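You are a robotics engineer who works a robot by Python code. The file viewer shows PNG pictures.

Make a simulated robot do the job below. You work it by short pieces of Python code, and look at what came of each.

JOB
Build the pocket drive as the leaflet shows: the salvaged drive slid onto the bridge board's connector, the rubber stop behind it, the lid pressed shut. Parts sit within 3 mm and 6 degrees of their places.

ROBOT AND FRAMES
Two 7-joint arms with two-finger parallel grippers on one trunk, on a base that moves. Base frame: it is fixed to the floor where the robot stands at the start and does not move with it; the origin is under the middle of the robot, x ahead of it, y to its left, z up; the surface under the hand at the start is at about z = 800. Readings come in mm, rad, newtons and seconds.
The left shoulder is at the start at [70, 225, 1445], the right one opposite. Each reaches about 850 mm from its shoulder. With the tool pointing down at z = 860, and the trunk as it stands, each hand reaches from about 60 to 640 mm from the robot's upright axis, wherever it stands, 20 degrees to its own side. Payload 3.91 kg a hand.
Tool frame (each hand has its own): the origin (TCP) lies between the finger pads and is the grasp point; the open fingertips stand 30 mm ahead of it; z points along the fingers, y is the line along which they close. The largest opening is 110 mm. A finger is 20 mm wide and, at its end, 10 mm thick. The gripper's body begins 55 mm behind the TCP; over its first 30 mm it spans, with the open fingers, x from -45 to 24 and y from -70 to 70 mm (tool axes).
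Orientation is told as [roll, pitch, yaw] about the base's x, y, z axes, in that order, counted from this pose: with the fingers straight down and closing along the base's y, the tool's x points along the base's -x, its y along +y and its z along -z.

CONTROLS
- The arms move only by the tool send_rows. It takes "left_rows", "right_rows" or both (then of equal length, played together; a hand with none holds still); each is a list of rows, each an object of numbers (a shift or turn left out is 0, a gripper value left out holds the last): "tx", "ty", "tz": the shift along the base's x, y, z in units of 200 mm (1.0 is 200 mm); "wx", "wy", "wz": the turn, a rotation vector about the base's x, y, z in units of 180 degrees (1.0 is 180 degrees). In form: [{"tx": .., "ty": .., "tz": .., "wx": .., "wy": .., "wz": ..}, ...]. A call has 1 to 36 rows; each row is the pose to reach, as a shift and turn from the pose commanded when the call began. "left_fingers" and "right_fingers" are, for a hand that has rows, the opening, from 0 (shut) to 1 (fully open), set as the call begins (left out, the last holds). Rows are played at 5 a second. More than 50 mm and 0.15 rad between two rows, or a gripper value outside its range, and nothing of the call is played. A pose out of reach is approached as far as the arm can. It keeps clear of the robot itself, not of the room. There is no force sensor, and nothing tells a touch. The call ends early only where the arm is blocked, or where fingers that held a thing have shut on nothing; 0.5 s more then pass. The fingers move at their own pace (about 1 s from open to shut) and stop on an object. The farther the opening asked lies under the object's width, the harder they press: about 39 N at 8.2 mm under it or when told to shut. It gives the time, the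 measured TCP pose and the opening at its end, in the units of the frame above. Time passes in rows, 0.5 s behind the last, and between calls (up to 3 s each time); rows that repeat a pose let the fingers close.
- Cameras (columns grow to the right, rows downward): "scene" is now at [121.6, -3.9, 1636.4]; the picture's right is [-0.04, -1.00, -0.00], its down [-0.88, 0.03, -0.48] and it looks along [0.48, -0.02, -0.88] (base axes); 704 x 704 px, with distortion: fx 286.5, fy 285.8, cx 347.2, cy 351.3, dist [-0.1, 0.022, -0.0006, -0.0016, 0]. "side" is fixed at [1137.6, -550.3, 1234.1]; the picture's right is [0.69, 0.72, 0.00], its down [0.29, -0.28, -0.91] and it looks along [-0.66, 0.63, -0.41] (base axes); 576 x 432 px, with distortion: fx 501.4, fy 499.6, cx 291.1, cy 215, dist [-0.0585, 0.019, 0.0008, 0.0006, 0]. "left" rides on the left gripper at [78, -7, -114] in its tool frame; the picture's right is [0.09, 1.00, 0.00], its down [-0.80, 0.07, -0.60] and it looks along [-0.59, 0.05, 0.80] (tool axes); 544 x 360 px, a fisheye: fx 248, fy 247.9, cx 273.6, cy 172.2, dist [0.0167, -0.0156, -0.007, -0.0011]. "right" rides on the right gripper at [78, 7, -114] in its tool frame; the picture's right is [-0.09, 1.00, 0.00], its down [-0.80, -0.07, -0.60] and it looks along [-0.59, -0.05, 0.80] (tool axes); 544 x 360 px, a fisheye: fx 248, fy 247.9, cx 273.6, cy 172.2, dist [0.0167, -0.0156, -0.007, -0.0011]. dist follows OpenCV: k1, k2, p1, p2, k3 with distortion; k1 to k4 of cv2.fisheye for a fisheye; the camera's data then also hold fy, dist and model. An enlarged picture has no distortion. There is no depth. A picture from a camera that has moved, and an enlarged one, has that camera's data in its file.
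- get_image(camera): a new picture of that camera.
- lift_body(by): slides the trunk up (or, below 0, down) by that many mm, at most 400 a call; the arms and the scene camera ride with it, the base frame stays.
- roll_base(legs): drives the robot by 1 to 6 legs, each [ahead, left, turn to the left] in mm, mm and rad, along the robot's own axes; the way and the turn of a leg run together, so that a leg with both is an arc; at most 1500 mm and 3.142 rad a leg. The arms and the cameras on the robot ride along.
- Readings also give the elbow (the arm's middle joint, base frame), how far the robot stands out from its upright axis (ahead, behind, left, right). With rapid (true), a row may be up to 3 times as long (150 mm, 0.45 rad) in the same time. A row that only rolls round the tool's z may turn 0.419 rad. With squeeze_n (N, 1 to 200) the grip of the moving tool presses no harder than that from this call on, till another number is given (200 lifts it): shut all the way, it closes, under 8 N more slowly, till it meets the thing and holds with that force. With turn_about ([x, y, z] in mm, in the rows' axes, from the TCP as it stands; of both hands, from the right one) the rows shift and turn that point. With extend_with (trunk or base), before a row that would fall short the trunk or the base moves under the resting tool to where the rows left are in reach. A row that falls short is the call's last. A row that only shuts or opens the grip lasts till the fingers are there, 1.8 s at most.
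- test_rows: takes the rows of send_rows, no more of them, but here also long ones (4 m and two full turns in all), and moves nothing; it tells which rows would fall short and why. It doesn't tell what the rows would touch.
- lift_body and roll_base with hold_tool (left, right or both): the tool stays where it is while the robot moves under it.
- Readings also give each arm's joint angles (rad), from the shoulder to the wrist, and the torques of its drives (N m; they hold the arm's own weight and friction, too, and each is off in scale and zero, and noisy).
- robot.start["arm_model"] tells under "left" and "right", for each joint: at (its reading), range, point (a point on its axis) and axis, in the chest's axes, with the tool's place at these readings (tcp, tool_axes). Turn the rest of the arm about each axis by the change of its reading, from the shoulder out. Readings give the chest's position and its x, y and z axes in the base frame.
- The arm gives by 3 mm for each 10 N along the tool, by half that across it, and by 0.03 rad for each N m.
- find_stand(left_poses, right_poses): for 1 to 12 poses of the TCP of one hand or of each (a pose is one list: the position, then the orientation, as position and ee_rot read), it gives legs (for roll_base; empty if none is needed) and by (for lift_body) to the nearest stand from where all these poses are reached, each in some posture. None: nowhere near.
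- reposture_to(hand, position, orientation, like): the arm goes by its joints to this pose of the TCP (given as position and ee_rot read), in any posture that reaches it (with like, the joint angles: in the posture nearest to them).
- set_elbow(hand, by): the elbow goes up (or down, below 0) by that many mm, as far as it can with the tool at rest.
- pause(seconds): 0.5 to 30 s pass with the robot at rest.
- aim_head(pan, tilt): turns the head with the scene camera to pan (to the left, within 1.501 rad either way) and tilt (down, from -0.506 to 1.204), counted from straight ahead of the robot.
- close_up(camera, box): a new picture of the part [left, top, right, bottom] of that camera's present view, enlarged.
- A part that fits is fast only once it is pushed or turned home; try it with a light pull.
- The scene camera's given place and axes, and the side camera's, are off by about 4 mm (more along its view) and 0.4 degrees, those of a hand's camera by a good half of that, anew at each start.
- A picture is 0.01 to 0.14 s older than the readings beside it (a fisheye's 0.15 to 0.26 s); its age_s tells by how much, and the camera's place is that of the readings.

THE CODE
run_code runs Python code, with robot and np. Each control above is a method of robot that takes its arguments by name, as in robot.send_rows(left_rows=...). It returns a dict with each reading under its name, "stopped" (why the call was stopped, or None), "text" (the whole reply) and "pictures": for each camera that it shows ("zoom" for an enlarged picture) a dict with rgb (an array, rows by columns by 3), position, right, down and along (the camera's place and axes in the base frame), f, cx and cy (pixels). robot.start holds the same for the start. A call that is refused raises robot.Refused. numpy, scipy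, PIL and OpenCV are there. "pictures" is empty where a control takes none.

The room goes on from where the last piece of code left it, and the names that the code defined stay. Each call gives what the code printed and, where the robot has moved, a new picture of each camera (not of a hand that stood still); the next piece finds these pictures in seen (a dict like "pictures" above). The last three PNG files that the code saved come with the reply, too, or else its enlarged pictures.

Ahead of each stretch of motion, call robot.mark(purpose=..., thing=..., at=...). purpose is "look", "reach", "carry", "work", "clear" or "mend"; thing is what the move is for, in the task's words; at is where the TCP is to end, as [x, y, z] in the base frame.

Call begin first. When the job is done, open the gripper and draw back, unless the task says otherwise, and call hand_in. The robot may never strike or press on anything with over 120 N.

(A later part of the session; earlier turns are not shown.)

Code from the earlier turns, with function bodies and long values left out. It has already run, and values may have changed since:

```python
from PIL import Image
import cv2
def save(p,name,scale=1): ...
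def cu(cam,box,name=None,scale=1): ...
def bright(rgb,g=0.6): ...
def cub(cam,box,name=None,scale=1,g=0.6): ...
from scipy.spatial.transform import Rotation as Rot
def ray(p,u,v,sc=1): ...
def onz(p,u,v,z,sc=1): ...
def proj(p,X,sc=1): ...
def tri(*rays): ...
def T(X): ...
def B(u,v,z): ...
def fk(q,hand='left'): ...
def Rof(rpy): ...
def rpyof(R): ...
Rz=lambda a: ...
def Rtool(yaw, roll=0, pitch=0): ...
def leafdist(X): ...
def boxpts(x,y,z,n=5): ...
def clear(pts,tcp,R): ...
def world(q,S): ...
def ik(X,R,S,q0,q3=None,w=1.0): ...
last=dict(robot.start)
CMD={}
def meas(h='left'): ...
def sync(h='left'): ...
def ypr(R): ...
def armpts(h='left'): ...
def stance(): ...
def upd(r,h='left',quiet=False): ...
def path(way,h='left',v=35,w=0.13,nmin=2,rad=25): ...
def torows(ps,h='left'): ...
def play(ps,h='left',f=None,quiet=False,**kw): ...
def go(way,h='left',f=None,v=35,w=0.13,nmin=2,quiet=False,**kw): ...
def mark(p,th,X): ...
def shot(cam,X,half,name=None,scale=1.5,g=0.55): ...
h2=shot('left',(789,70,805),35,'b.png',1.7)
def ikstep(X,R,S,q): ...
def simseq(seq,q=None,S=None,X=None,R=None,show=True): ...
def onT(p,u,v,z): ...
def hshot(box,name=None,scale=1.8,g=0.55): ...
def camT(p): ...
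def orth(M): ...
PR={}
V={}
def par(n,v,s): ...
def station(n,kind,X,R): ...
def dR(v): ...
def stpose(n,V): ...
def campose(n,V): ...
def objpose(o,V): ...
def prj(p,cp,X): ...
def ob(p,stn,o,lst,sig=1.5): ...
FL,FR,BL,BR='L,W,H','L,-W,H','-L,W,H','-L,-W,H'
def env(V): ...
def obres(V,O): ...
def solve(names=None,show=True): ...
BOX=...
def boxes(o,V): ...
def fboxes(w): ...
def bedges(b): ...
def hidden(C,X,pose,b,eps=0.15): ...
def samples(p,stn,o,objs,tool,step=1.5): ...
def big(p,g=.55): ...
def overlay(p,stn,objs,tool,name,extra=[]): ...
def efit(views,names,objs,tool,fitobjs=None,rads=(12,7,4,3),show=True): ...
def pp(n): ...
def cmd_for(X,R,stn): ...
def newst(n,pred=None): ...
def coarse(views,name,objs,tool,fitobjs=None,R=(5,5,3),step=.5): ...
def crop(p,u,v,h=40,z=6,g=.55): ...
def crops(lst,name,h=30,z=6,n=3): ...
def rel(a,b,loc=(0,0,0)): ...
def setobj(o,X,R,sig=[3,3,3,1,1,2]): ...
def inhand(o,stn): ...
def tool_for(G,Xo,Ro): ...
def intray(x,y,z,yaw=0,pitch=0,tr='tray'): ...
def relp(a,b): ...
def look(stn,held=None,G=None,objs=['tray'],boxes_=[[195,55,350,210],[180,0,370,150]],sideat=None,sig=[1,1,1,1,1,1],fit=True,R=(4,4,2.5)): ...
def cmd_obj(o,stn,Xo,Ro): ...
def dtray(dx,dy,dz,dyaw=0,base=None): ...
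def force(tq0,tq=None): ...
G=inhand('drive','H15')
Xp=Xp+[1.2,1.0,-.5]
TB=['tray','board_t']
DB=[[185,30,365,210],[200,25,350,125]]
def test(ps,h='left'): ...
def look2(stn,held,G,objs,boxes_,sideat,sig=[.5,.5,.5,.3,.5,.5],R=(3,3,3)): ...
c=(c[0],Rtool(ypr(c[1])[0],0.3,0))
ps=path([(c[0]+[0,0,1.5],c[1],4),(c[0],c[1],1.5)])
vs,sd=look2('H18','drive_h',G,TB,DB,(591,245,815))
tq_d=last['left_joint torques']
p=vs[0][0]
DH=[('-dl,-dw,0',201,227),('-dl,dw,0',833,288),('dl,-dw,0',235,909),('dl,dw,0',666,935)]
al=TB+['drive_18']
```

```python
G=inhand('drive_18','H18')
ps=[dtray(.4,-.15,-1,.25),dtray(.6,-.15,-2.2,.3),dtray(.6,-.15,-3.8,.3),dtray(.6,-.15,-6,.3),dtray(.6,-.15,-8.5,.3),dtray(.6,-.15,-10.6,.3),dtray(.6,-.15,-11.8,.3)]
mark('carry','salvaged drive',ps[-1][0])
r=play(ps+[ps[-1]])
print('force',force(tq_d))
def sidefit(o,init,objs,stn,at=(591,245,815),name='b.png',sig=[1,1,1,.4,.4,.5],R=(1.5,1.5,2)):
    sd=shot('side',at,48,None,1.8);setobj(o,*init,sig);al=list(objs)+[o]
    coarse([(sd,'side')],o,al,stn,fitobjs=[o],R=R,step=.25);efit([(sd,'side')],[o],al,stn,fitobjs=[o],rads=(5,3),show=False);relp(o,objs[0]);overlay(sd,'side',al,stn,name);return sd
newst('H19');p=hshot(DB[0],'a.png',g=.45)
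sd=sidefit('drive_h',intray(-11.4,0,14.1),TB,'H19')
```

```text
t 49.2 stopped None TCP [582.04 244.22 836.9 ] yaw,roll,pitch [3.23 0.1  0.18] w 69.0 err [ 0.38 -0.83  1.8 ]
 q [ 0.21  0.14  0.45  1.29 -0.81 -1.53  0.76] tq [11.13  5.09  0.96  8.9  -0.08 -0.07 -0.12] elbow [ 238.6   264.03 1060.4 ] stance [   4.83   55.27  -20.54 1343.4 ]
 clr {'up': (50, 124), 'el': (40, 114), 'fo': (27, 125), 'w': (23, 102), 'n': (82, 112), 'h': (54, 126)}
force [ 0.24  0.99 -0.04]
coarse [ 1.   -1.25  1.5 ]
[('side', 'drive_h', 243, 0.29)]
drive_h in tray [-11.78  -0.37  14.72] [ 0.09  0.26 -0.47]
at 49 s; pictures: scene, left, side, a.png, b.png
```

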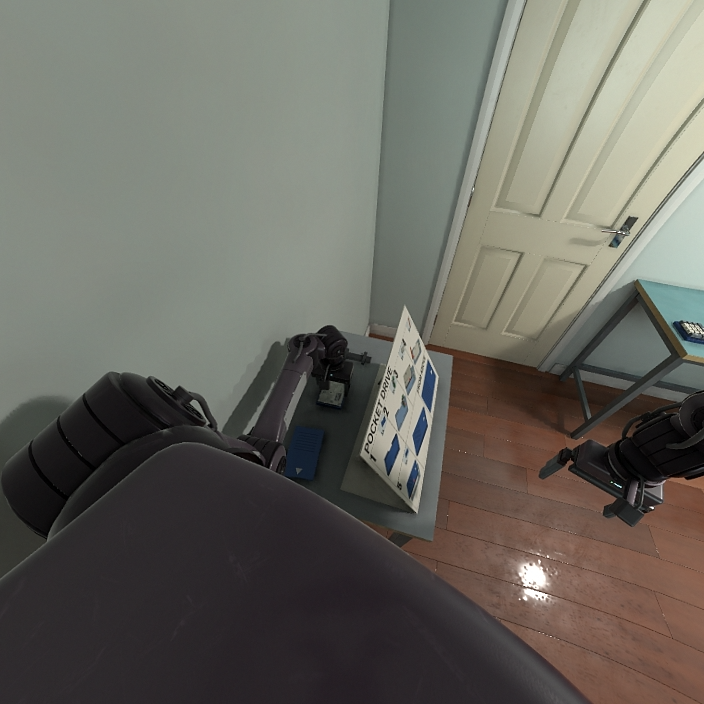

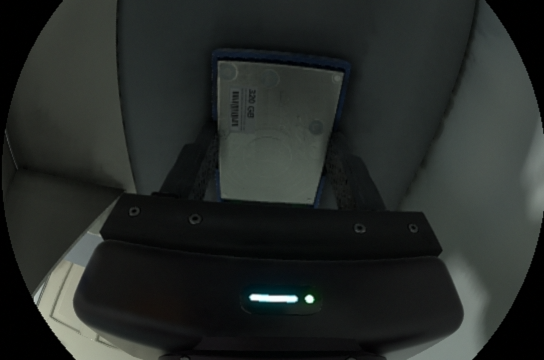

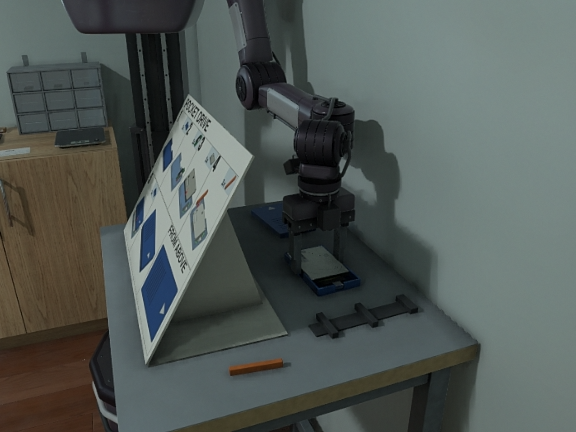

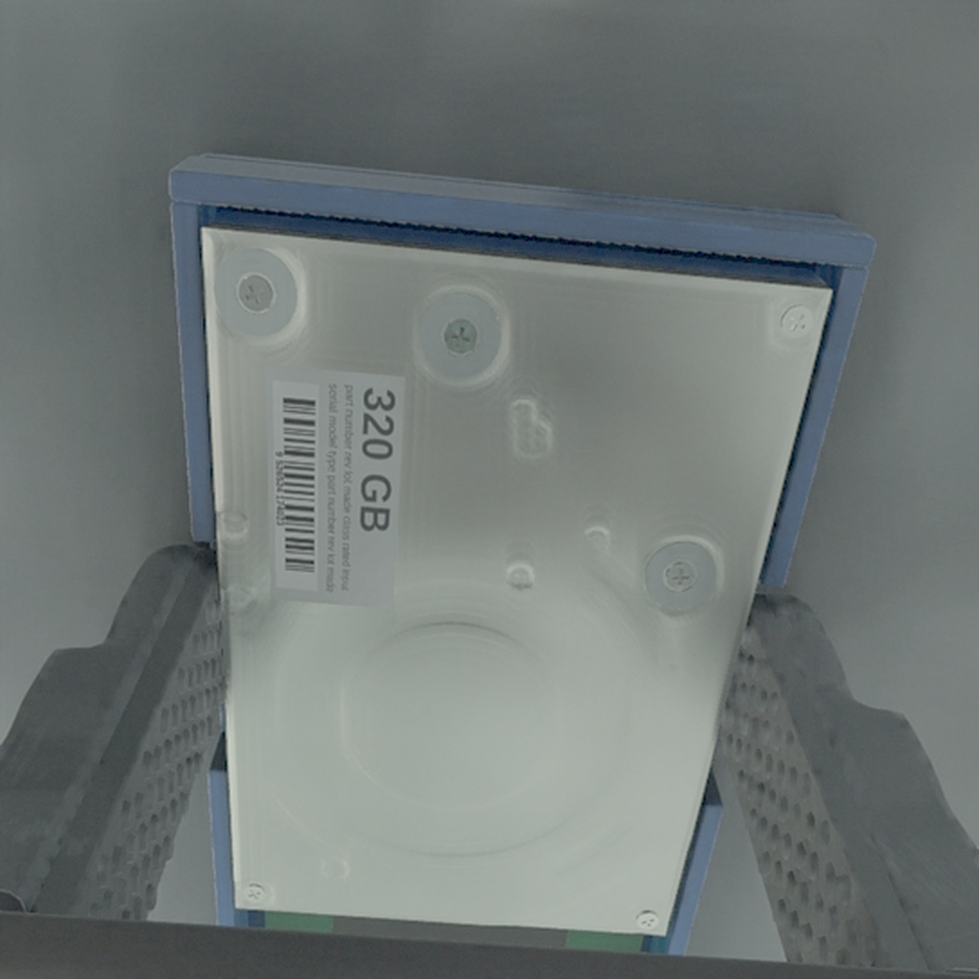

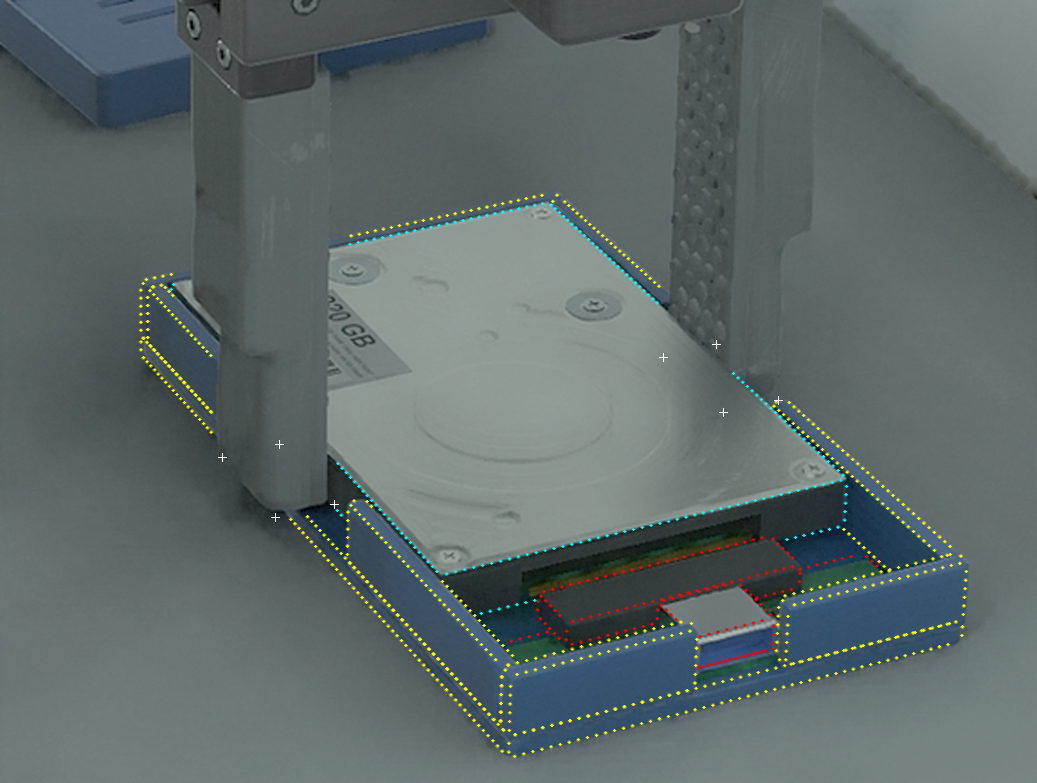

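```python
def onplane(p,stn,o,u,v,ax,val):
    C,Rc=campose(stn,V);sc=p['sc'];d=Rc@np.array([((u+.5)/sc-.5-p['cx'])/p['f'],((v+.5)/sc-.5-p['cy'])/p['f'],1]);Xo,Ro=objpose(o,V)
    c=Ro.T@(C-Xo);d=Ro.T@d;return c+d*(val-c[ax])/d[ax]
print([onplane(sd,'side','drive_h',u,v,0,49.85) for u,v in [(521,572),(761,515)]])
tq_d=(np.array(tq_d)+last['left_joint torques'])/2
ps=[dtray(.5,.4,-1.3,.15),dtray(1.0,.5,-2.4,.15),dtray(1.6,.5,-3.2,.15)]
mark('carry','salvaged drive',ps[-1][0])
r=play(ps)
print('force',force(tq_d))
newst('H20');p=hshot(DB[0],'a.png',g=.45)
sd=sidefit('drive_h',intray(-10.2,0,12.8),TB,'H20')
```

```text
[array([ 49.85, -21.21,  -2.87]), array([49.85, 19.93, -2.94])]
t 50.1 stopped None TCP [582.96 245.9  833.5 ] yaw,roll,pitch [3.58 0.05 0.12] w 69.0 err [-0.27  0.26  1.6 ]
 q [ 0.21  0.15  0.44  1.28 -0.8  -1.51  0.76] tq [ 9.83  5.79  0.99  8.15 -0.05 -0.17 -0.1 ] elbow [ 236.09  261.24 1060.1 ] stance [   4.55   55.16  -20.54 1343.5 ]
 clr {'up': (49, 124), 'el': (39, 114), 'fo': (27, 126), 'w': (23, 103), 'n': (81, 113), 'h': (52, 129)}
force [ 0.41  1.75 -2.54]
coarse [ 1.    0.25 -0.5 ]
[('side', 'drive_h', 159, 0.41)]
drive_h in tray [-9.49  0.65 12.26] [ 0.11  0.26 -0.21]
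at 50 s; pictures: scene, side, a.png, b.png
```

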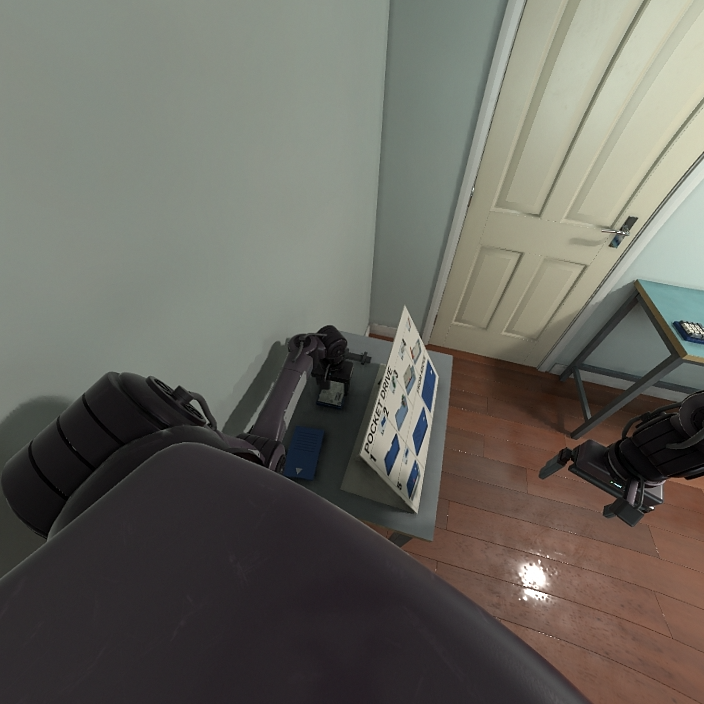

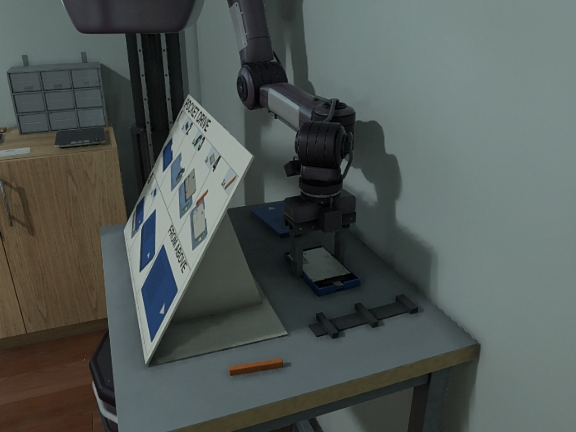

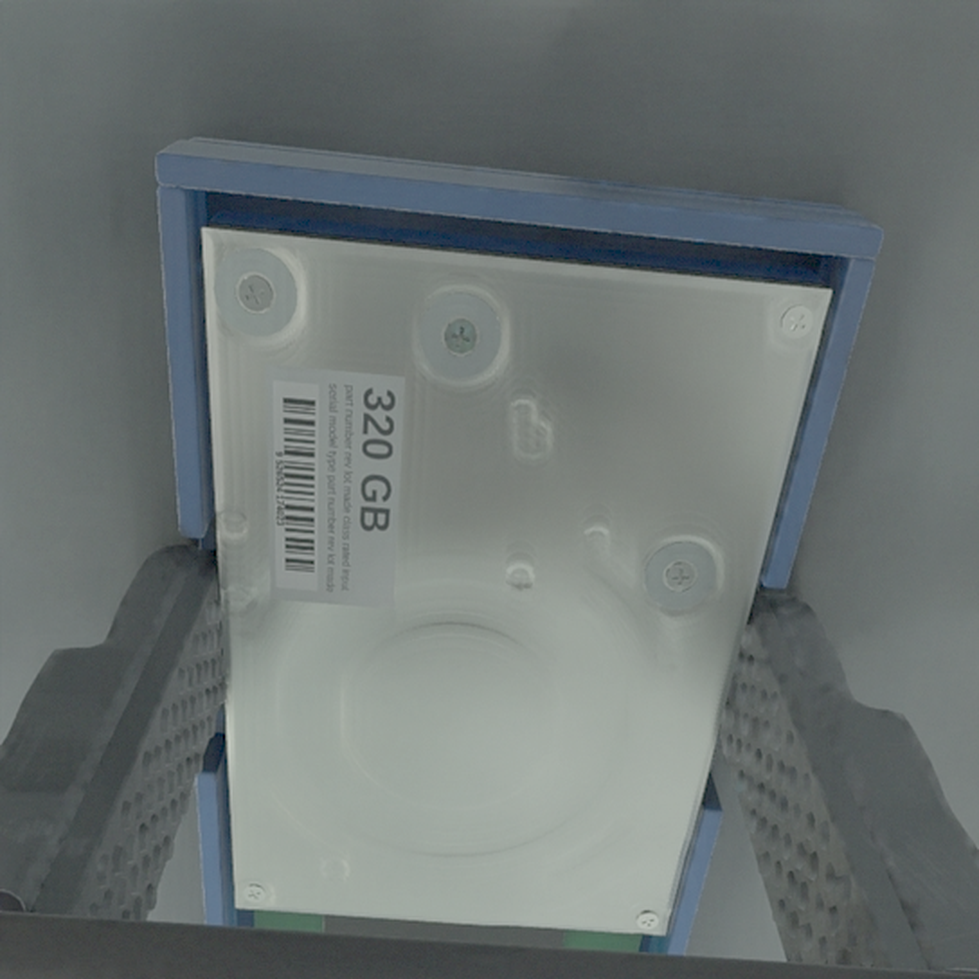

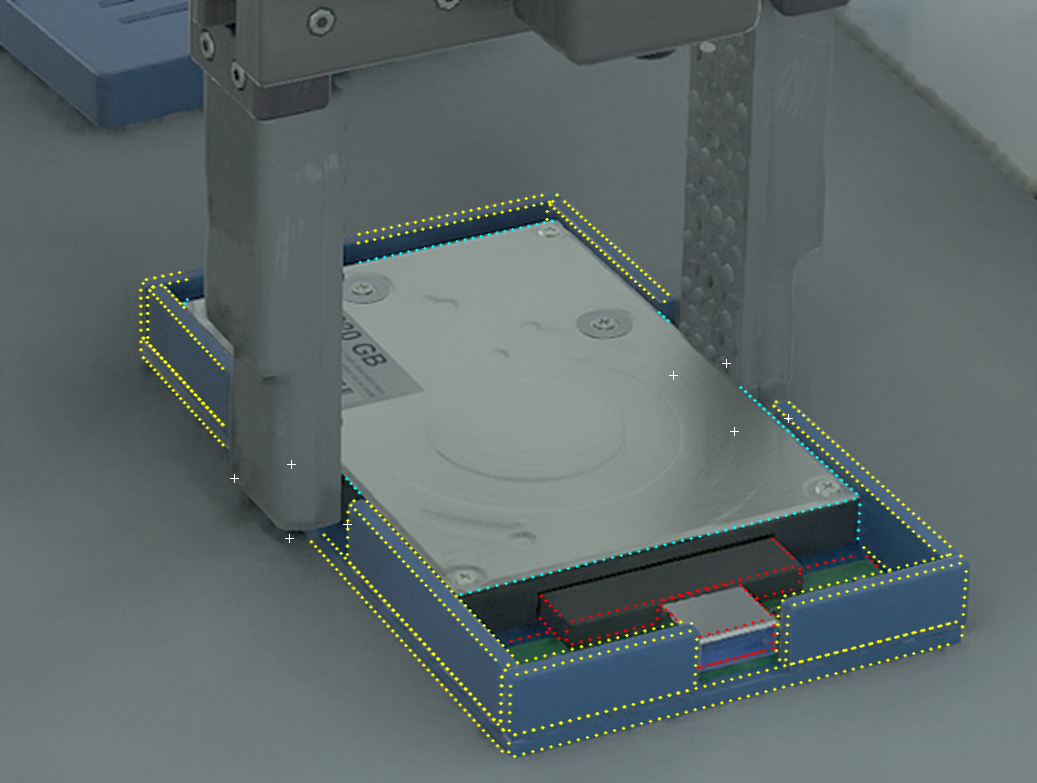

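```python
slide0=CMD['left']
ps=[dtray(x,-.2,0) for x in (1,2.2,3.4,4.6,5.8,6.5)]
mark('work','salvaged drive',ps[-1][0])
r=play(ps)
print('force',force(tq_d))
newst('H21');p=hshot(DB[0],'a.png',g=.45)
sd=sidefit('drive_h',intray(-4.5,0.3,12.2),TB,'H21',R=(3,1,.5))
```

```text
t 51.5 stopped None TCP [589.39 244.81 832.8 ] yaw,roll,pitch [3.58 0.16 0.24] w 69.0 err [-0.34 -1.03  0.9 ]
 q [ 0.23  0.16  0.43  1.25 -0.79 -1.51  0.76] tq [11.56  5.03  1.01  8.86 -0.06  0.08 -0.11] elbow [ 246.9   263.39 1060.5 ] stance [   4.51   55.25  -20.54 1343.4 ]
 clr {'up': (47, 123), 'el': (37, 113), 'fo': (27, 127), 'w': (23, 104), 'n': (81, 114), 'h': (53, 129)}
force [ 0.92  0.31 -0.53]
coarse [ 0.75  0.25 -0.5 ]
[('side', 'drive_h', 186, 0.29)]
drive_h in tray [-4.04  0.49 11.87] [ 0.    0.36 -0.06]
at 52 s; pictures: scene, left, side, a.png, b.png
```

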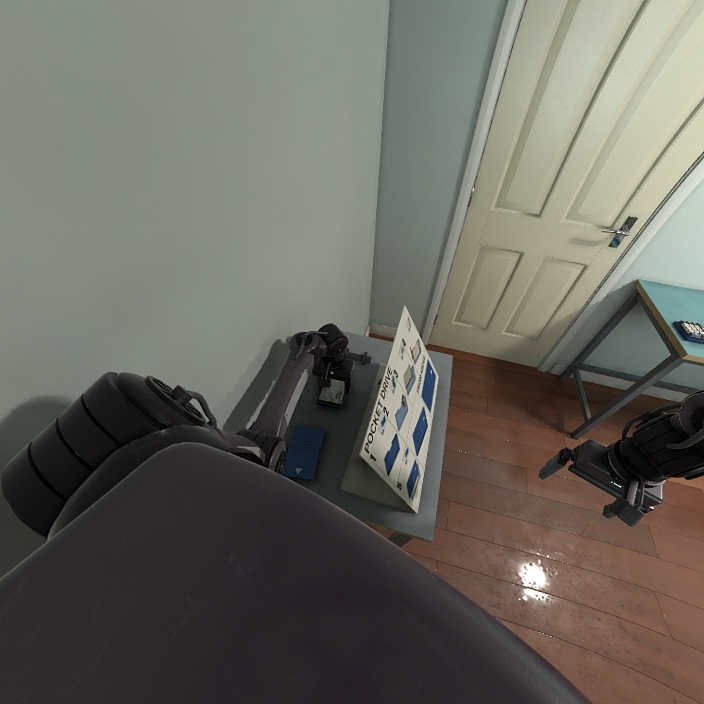

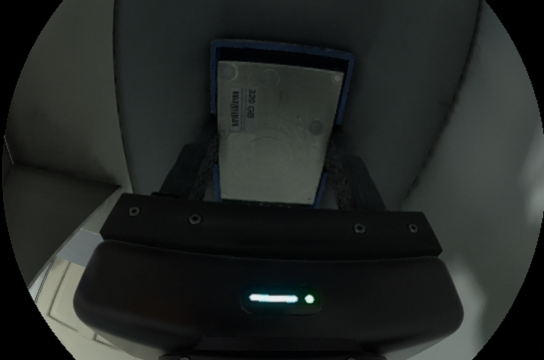

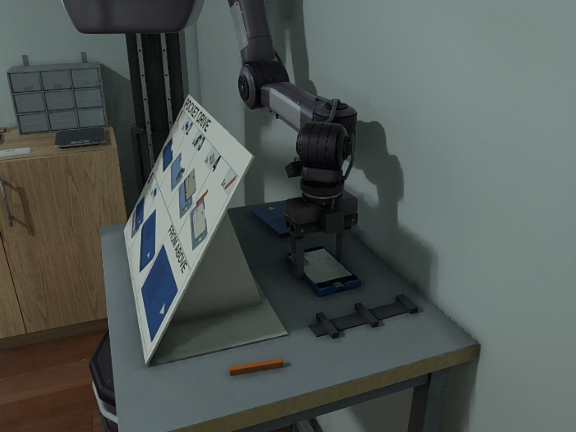

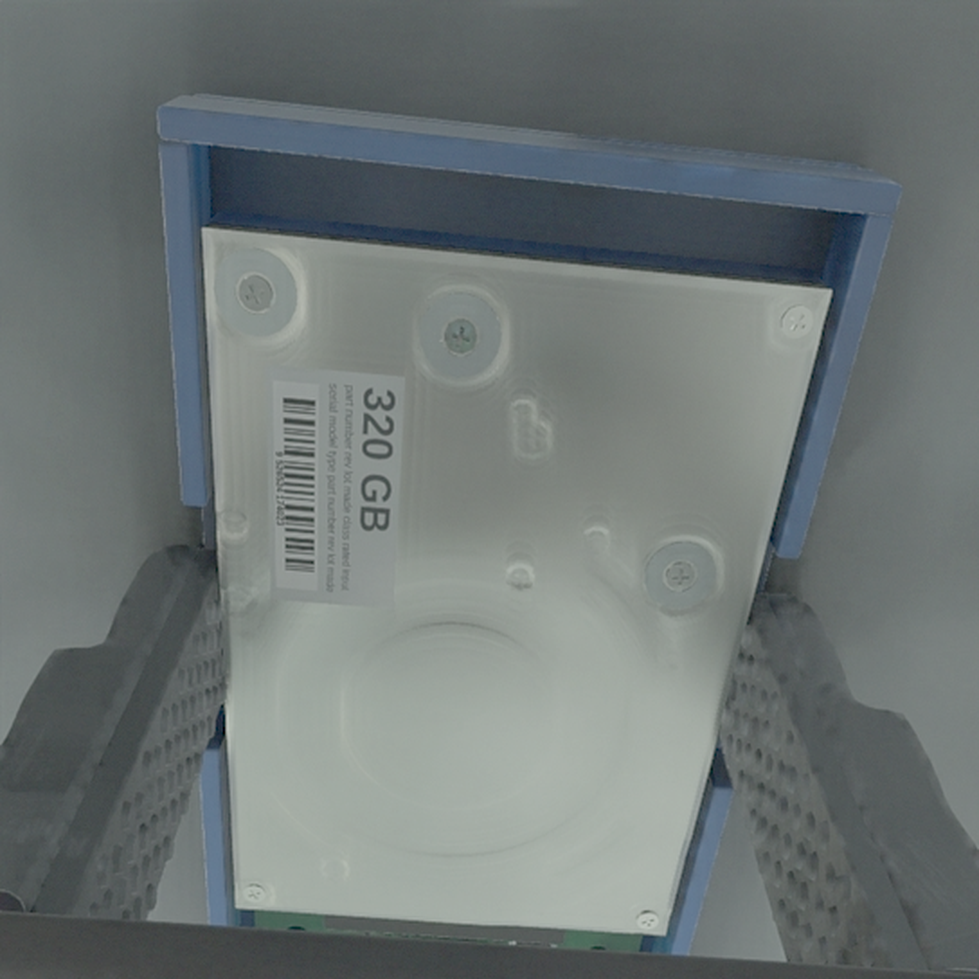

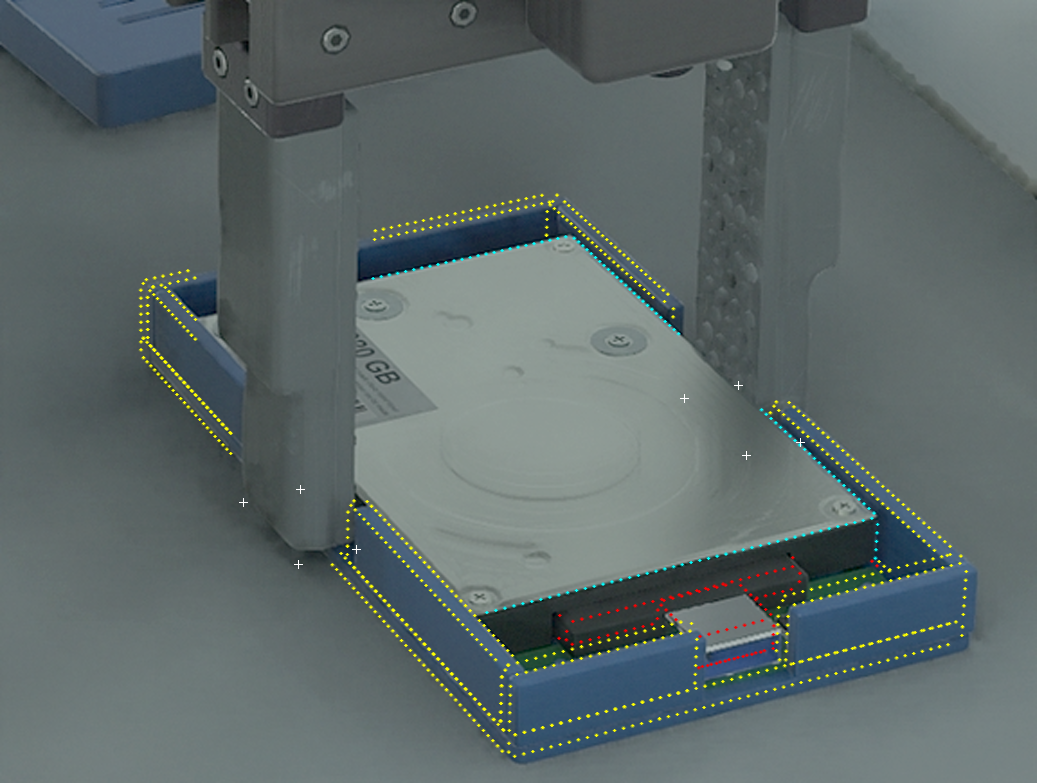

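```python
def trayfit(n,sd,stn,others,init=None,R=(4,2,0)):
    setobj(n,*(init or objpose('tray',V)),[5,5,.02,.01,.01,3])
    al=[n]+others
    coarse([(sd,'side')],n,al,stn,fitobjs=[n],R=R,step=.25);efit([(sd,'side')],[n],al,stn,fitobjs=[n],rads=(5,3))
trayfit('tray_21',sd,'H21',['drive_h']);relp('tray_21','tray')
setobj('drive_21',*objpose('drive_h',V))
ob(p,'H21','tray_21',[(BR,156,106),(BL,903,185),('t-L,t-W,H',192,143),('t-L,W-t,H',868,214),('g2,-W,H',182,505),('g2,W,H',798,558),('g1,-W,H',201,749),('g1,W,H',732,787)])
ob(p,'H21','drive_21',DH)
solve(['H21']);al=['tray_21','drive_21']
efit([(sd,'side')],['H21','drive_21','tray_21'],al,'H21',rads=(4,3));relp('drive_21','tray_21')
setobj('board_t',*intray(56,.4,4.95,tr='tray_21'),[.7,.7,.3,.3,.3,.5]);al+=['board_t']
efit([(sd,'side')],['board_t'],al,'H21',fitobjs=['board_t'],rads=(4,3));relp('board_t','tray_21');relp('drive_21','board_t')
overlay(p,'H21',al,'H21','a.png');overlay(sd,'side',al,'H21','b.png')
z=shot('side',(640,250,810),25,'c.png',1.8,.4)
```

```text
coarse [2.75 0.5  0.  ]
[('side', 'tray_21', 999, 0.5)]
tray_21 [593.59 245.8  800.12   0.     0.     3.18]
tray_21 in tray [2.62 0.17 0.  ] [ 0.    0.   -0.22]
rms 2.72 bad [('H21', 'tray_21', '-L,-W,H', [1.2, 3.8]), ('H21', 'tray_21', '-L,W,H', [-2.1, 4.1]), ('H21', 'tray_21', 't-L,t-W,H', [-3.5, 1.6]), ('H21', 'tray_21', 't-L,W-t,H', [-0.8, 2.1]), ('H21', 'tray_21', 'g1,-W,H', [-2.6, 1.2]), ('H21', 'tray_21', 'g1,W,H', [0.9, 2.1]), ('H21', 'drive_21', '-dl,-dw,0', [1.7, -7.0]), ('H21', 'drive_21', '-dl,dw,0', [3.6, -5.8]), ('H21', 'drive_21', 'dl,-dw,0', [0.6, -2.1]), ('H21', 'drive_21', 'dl,dw,0', [1.8, -1.1])]
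{}
H21 [ 0.35  0.6   0.56  0.32  0.28 -0.09] +- [0.07 0.1  0.15 0.19 0.14 0.06]
[('side', 'tray_21', 1003, 0.52), ('side', 'drive_21', 188, 0.37)]
H21 [ 0.46  0.46  0.97  0.26 -0.07 -0.14]
drive_21 [587.99 245.28 812.64  -0.1    0.35   3.36]
tray_21 [593.55 245.78 800.12   0.     0.     3.18]
drive_21 in tray_21 [-5.58 -0.19 12.51] [-0.11  0.34  0.18]
[('side', 'board_t', 155, 0.43)]
board_t [650.09 248.97 804.86   0.05  -0.13   3.15]
board_t in tray_21 [56.63  0.05  4.74] [ 0.05 -0.13 -0.02]
drive_21 in board_t [-62.19  -0.27   7.91] [-0.15  0.47  0.21]
at 52 s; pictures: a.png, b.png, c.png
```

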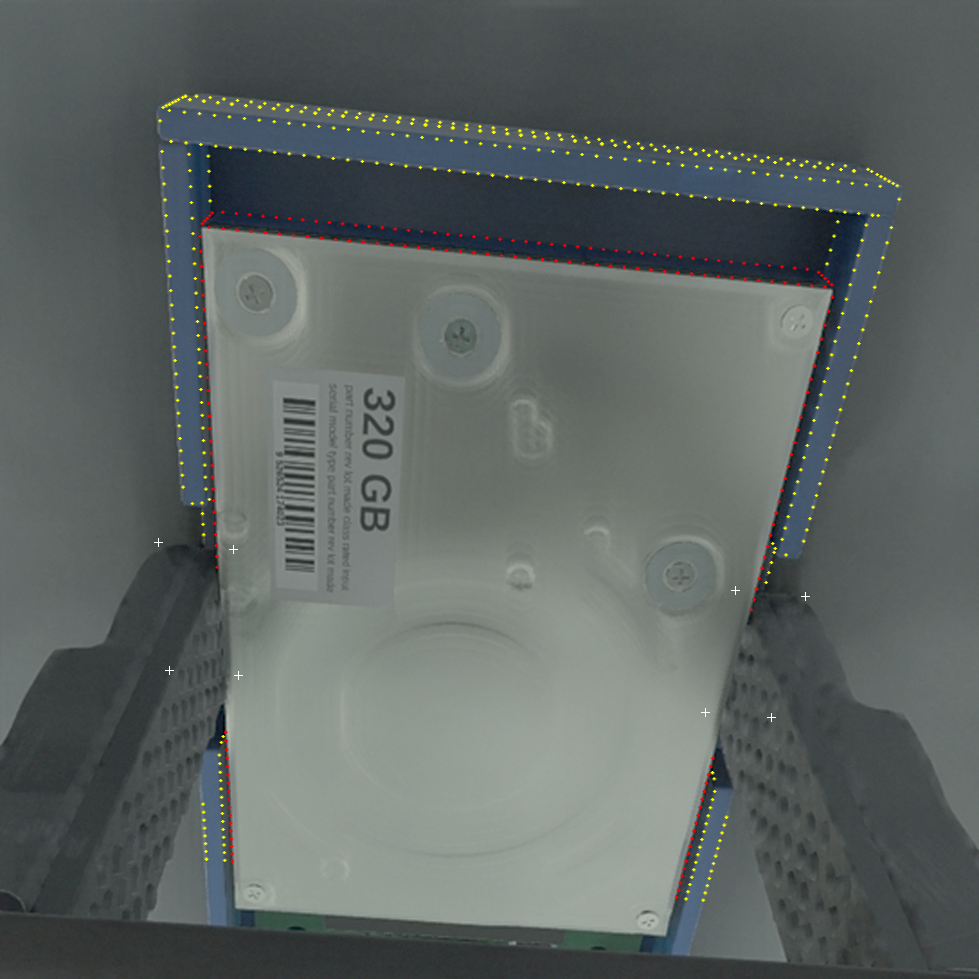

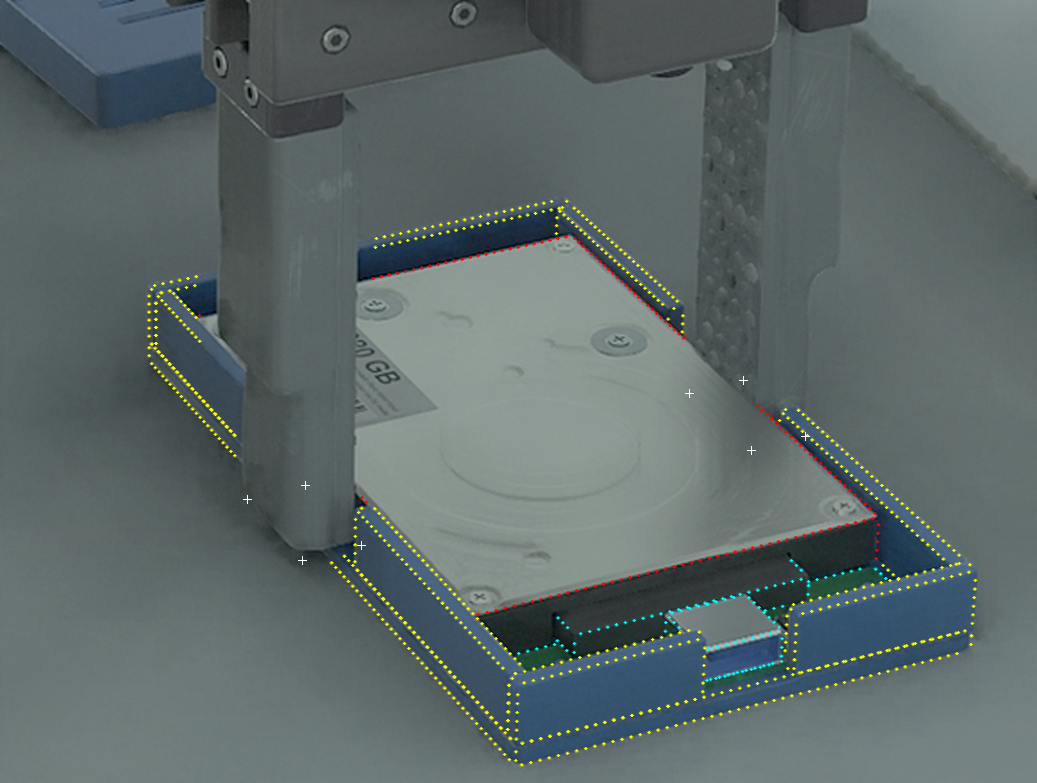

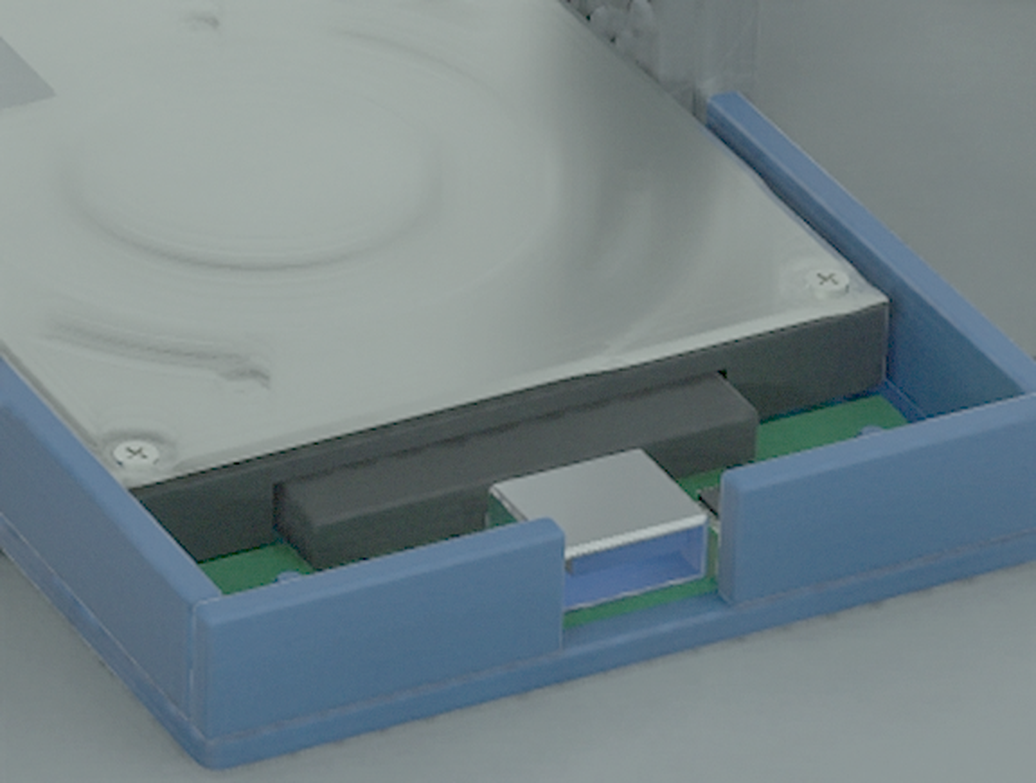

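```python
BOX['stop']=['-sw,sw,-sl,sl,0,sh']
par('sw',4,2);par('sl',33,3);par('sh',8,2);par('stop',[786,69,800.3,0,0,-7],[10,10,.4,.01,.01,5])
st1=shot('side',(786,70,804),36,'a.png',1.8,.6)
k9=hshot([30,170,130,270],'b.png',1.8,.6)
def rect(p,stn,o,ax,val,xr,yr,res,name,g=.45):
    a=[i for i in range(3) if i!=ax];xs=np.arange(*xr,1/res);ys=np.arange(yr[1],yr[0],-1/res);Xg_,Yg_=np.meshgrid(xs,ys);Lc=np.zeros(Xg_.shape+(3,));Lc[...,a[0]]=Xg_;Lc[...,a[1]]=Yg_;Lc[...,ax]=val
    po=objpose(o,V);uv=prj(p,campose(stn,V),Lc@po[1].T+po[0]).astype(np.float32);im=cv2.remap(big(p,g),uv[...,0],uv[...,1],cv2.INTER_CUBIC)
    if name: Image.fromarray(im).save(name)
    return im
lf=cub('side',[180,195,220,255],'c.png',1.8,1)
```

```text
at 52 s; pictures: a.png, b.png, c.png
```

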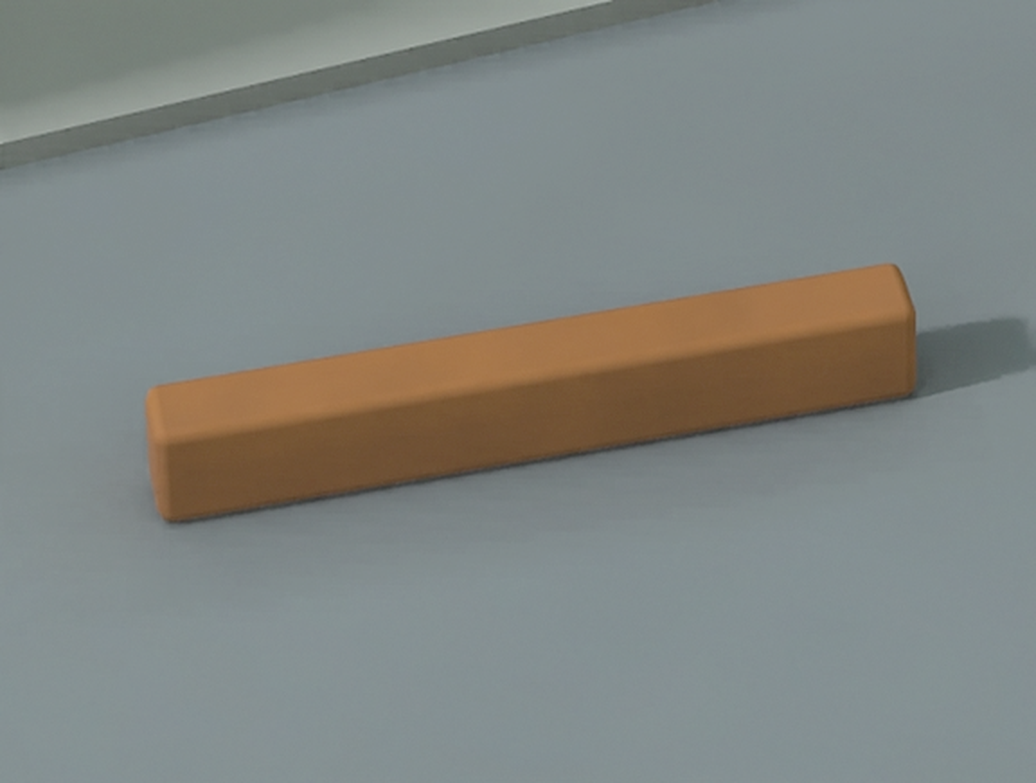

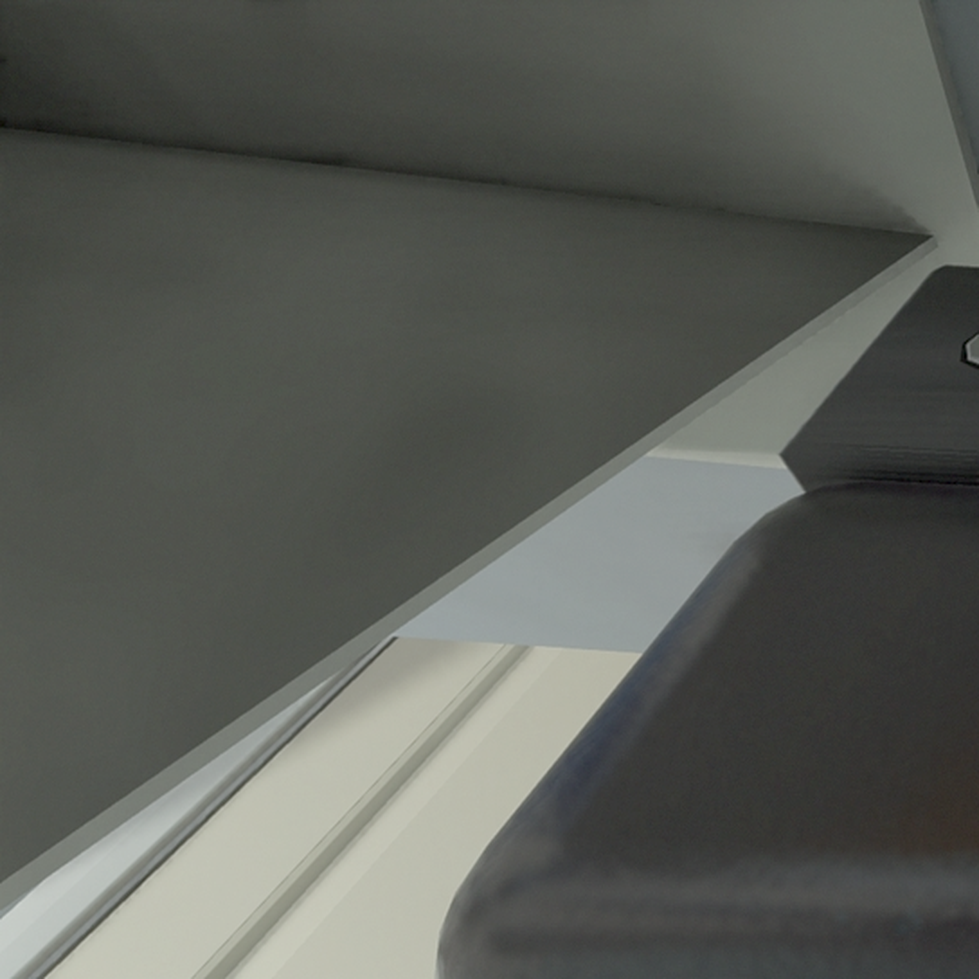

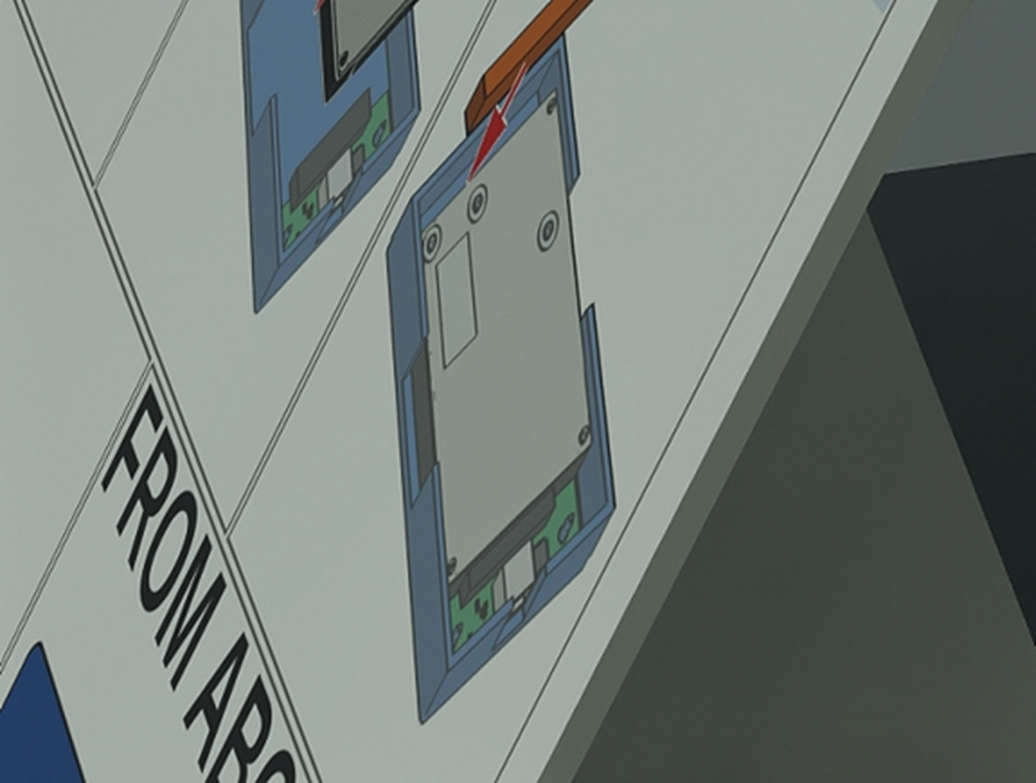

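```python
ob(st1,'side','stop',[('sw,-sl,0',165,525),('sw,sl,0',917,396),('sw,-sl,sh',159,445),('sw,sl,sh',918,315),('-sw,-sl,sh',145,386),('-sw,sl,sh',897,260)],2)
station('H1b','tool',*h2['tool']);V['H1b']=V['H1'].copy();PR['H1b']=(V['H1'].copy(),np.array([.5,.5,.5,.15,.15,.15]))
ob(h2,'H1b','stop',[('-sw,-sl,0',395,370),('-sw,sl,0',729,543),('-sw,-sl,sh',365,392),('-sw,sl,sh',709,566),('sw,-sl,sh',357,414),('sw,sl,sh',699,589)],2)
solve(['stop','sw','sl','sh','H1b'])
lf=cub('side',[186,204,214,250],'a.png',2.6,.9);lf['sc']=2.6
lf2=cub('scene',[403,340,425,368],'b.png',1.8,.9);lf2['sc']=1.8
```

```text
rms 0.54 bad []
{'sw': 3.79, 'sl': 33.74, 'sh': 8.92}
stop [785.08  69.49 800.39  -0.     0.    -6.79] +- [0.41 0.14 0.35 0.01 0.01 0.16]
H1b [ 1.47  0.28 -1.41  0.03 -0.04 -0.19] +- [0.48 0.45 0.48 0.11 0.1  0.09]
at 52 s; pictures: a.png, b.png
```

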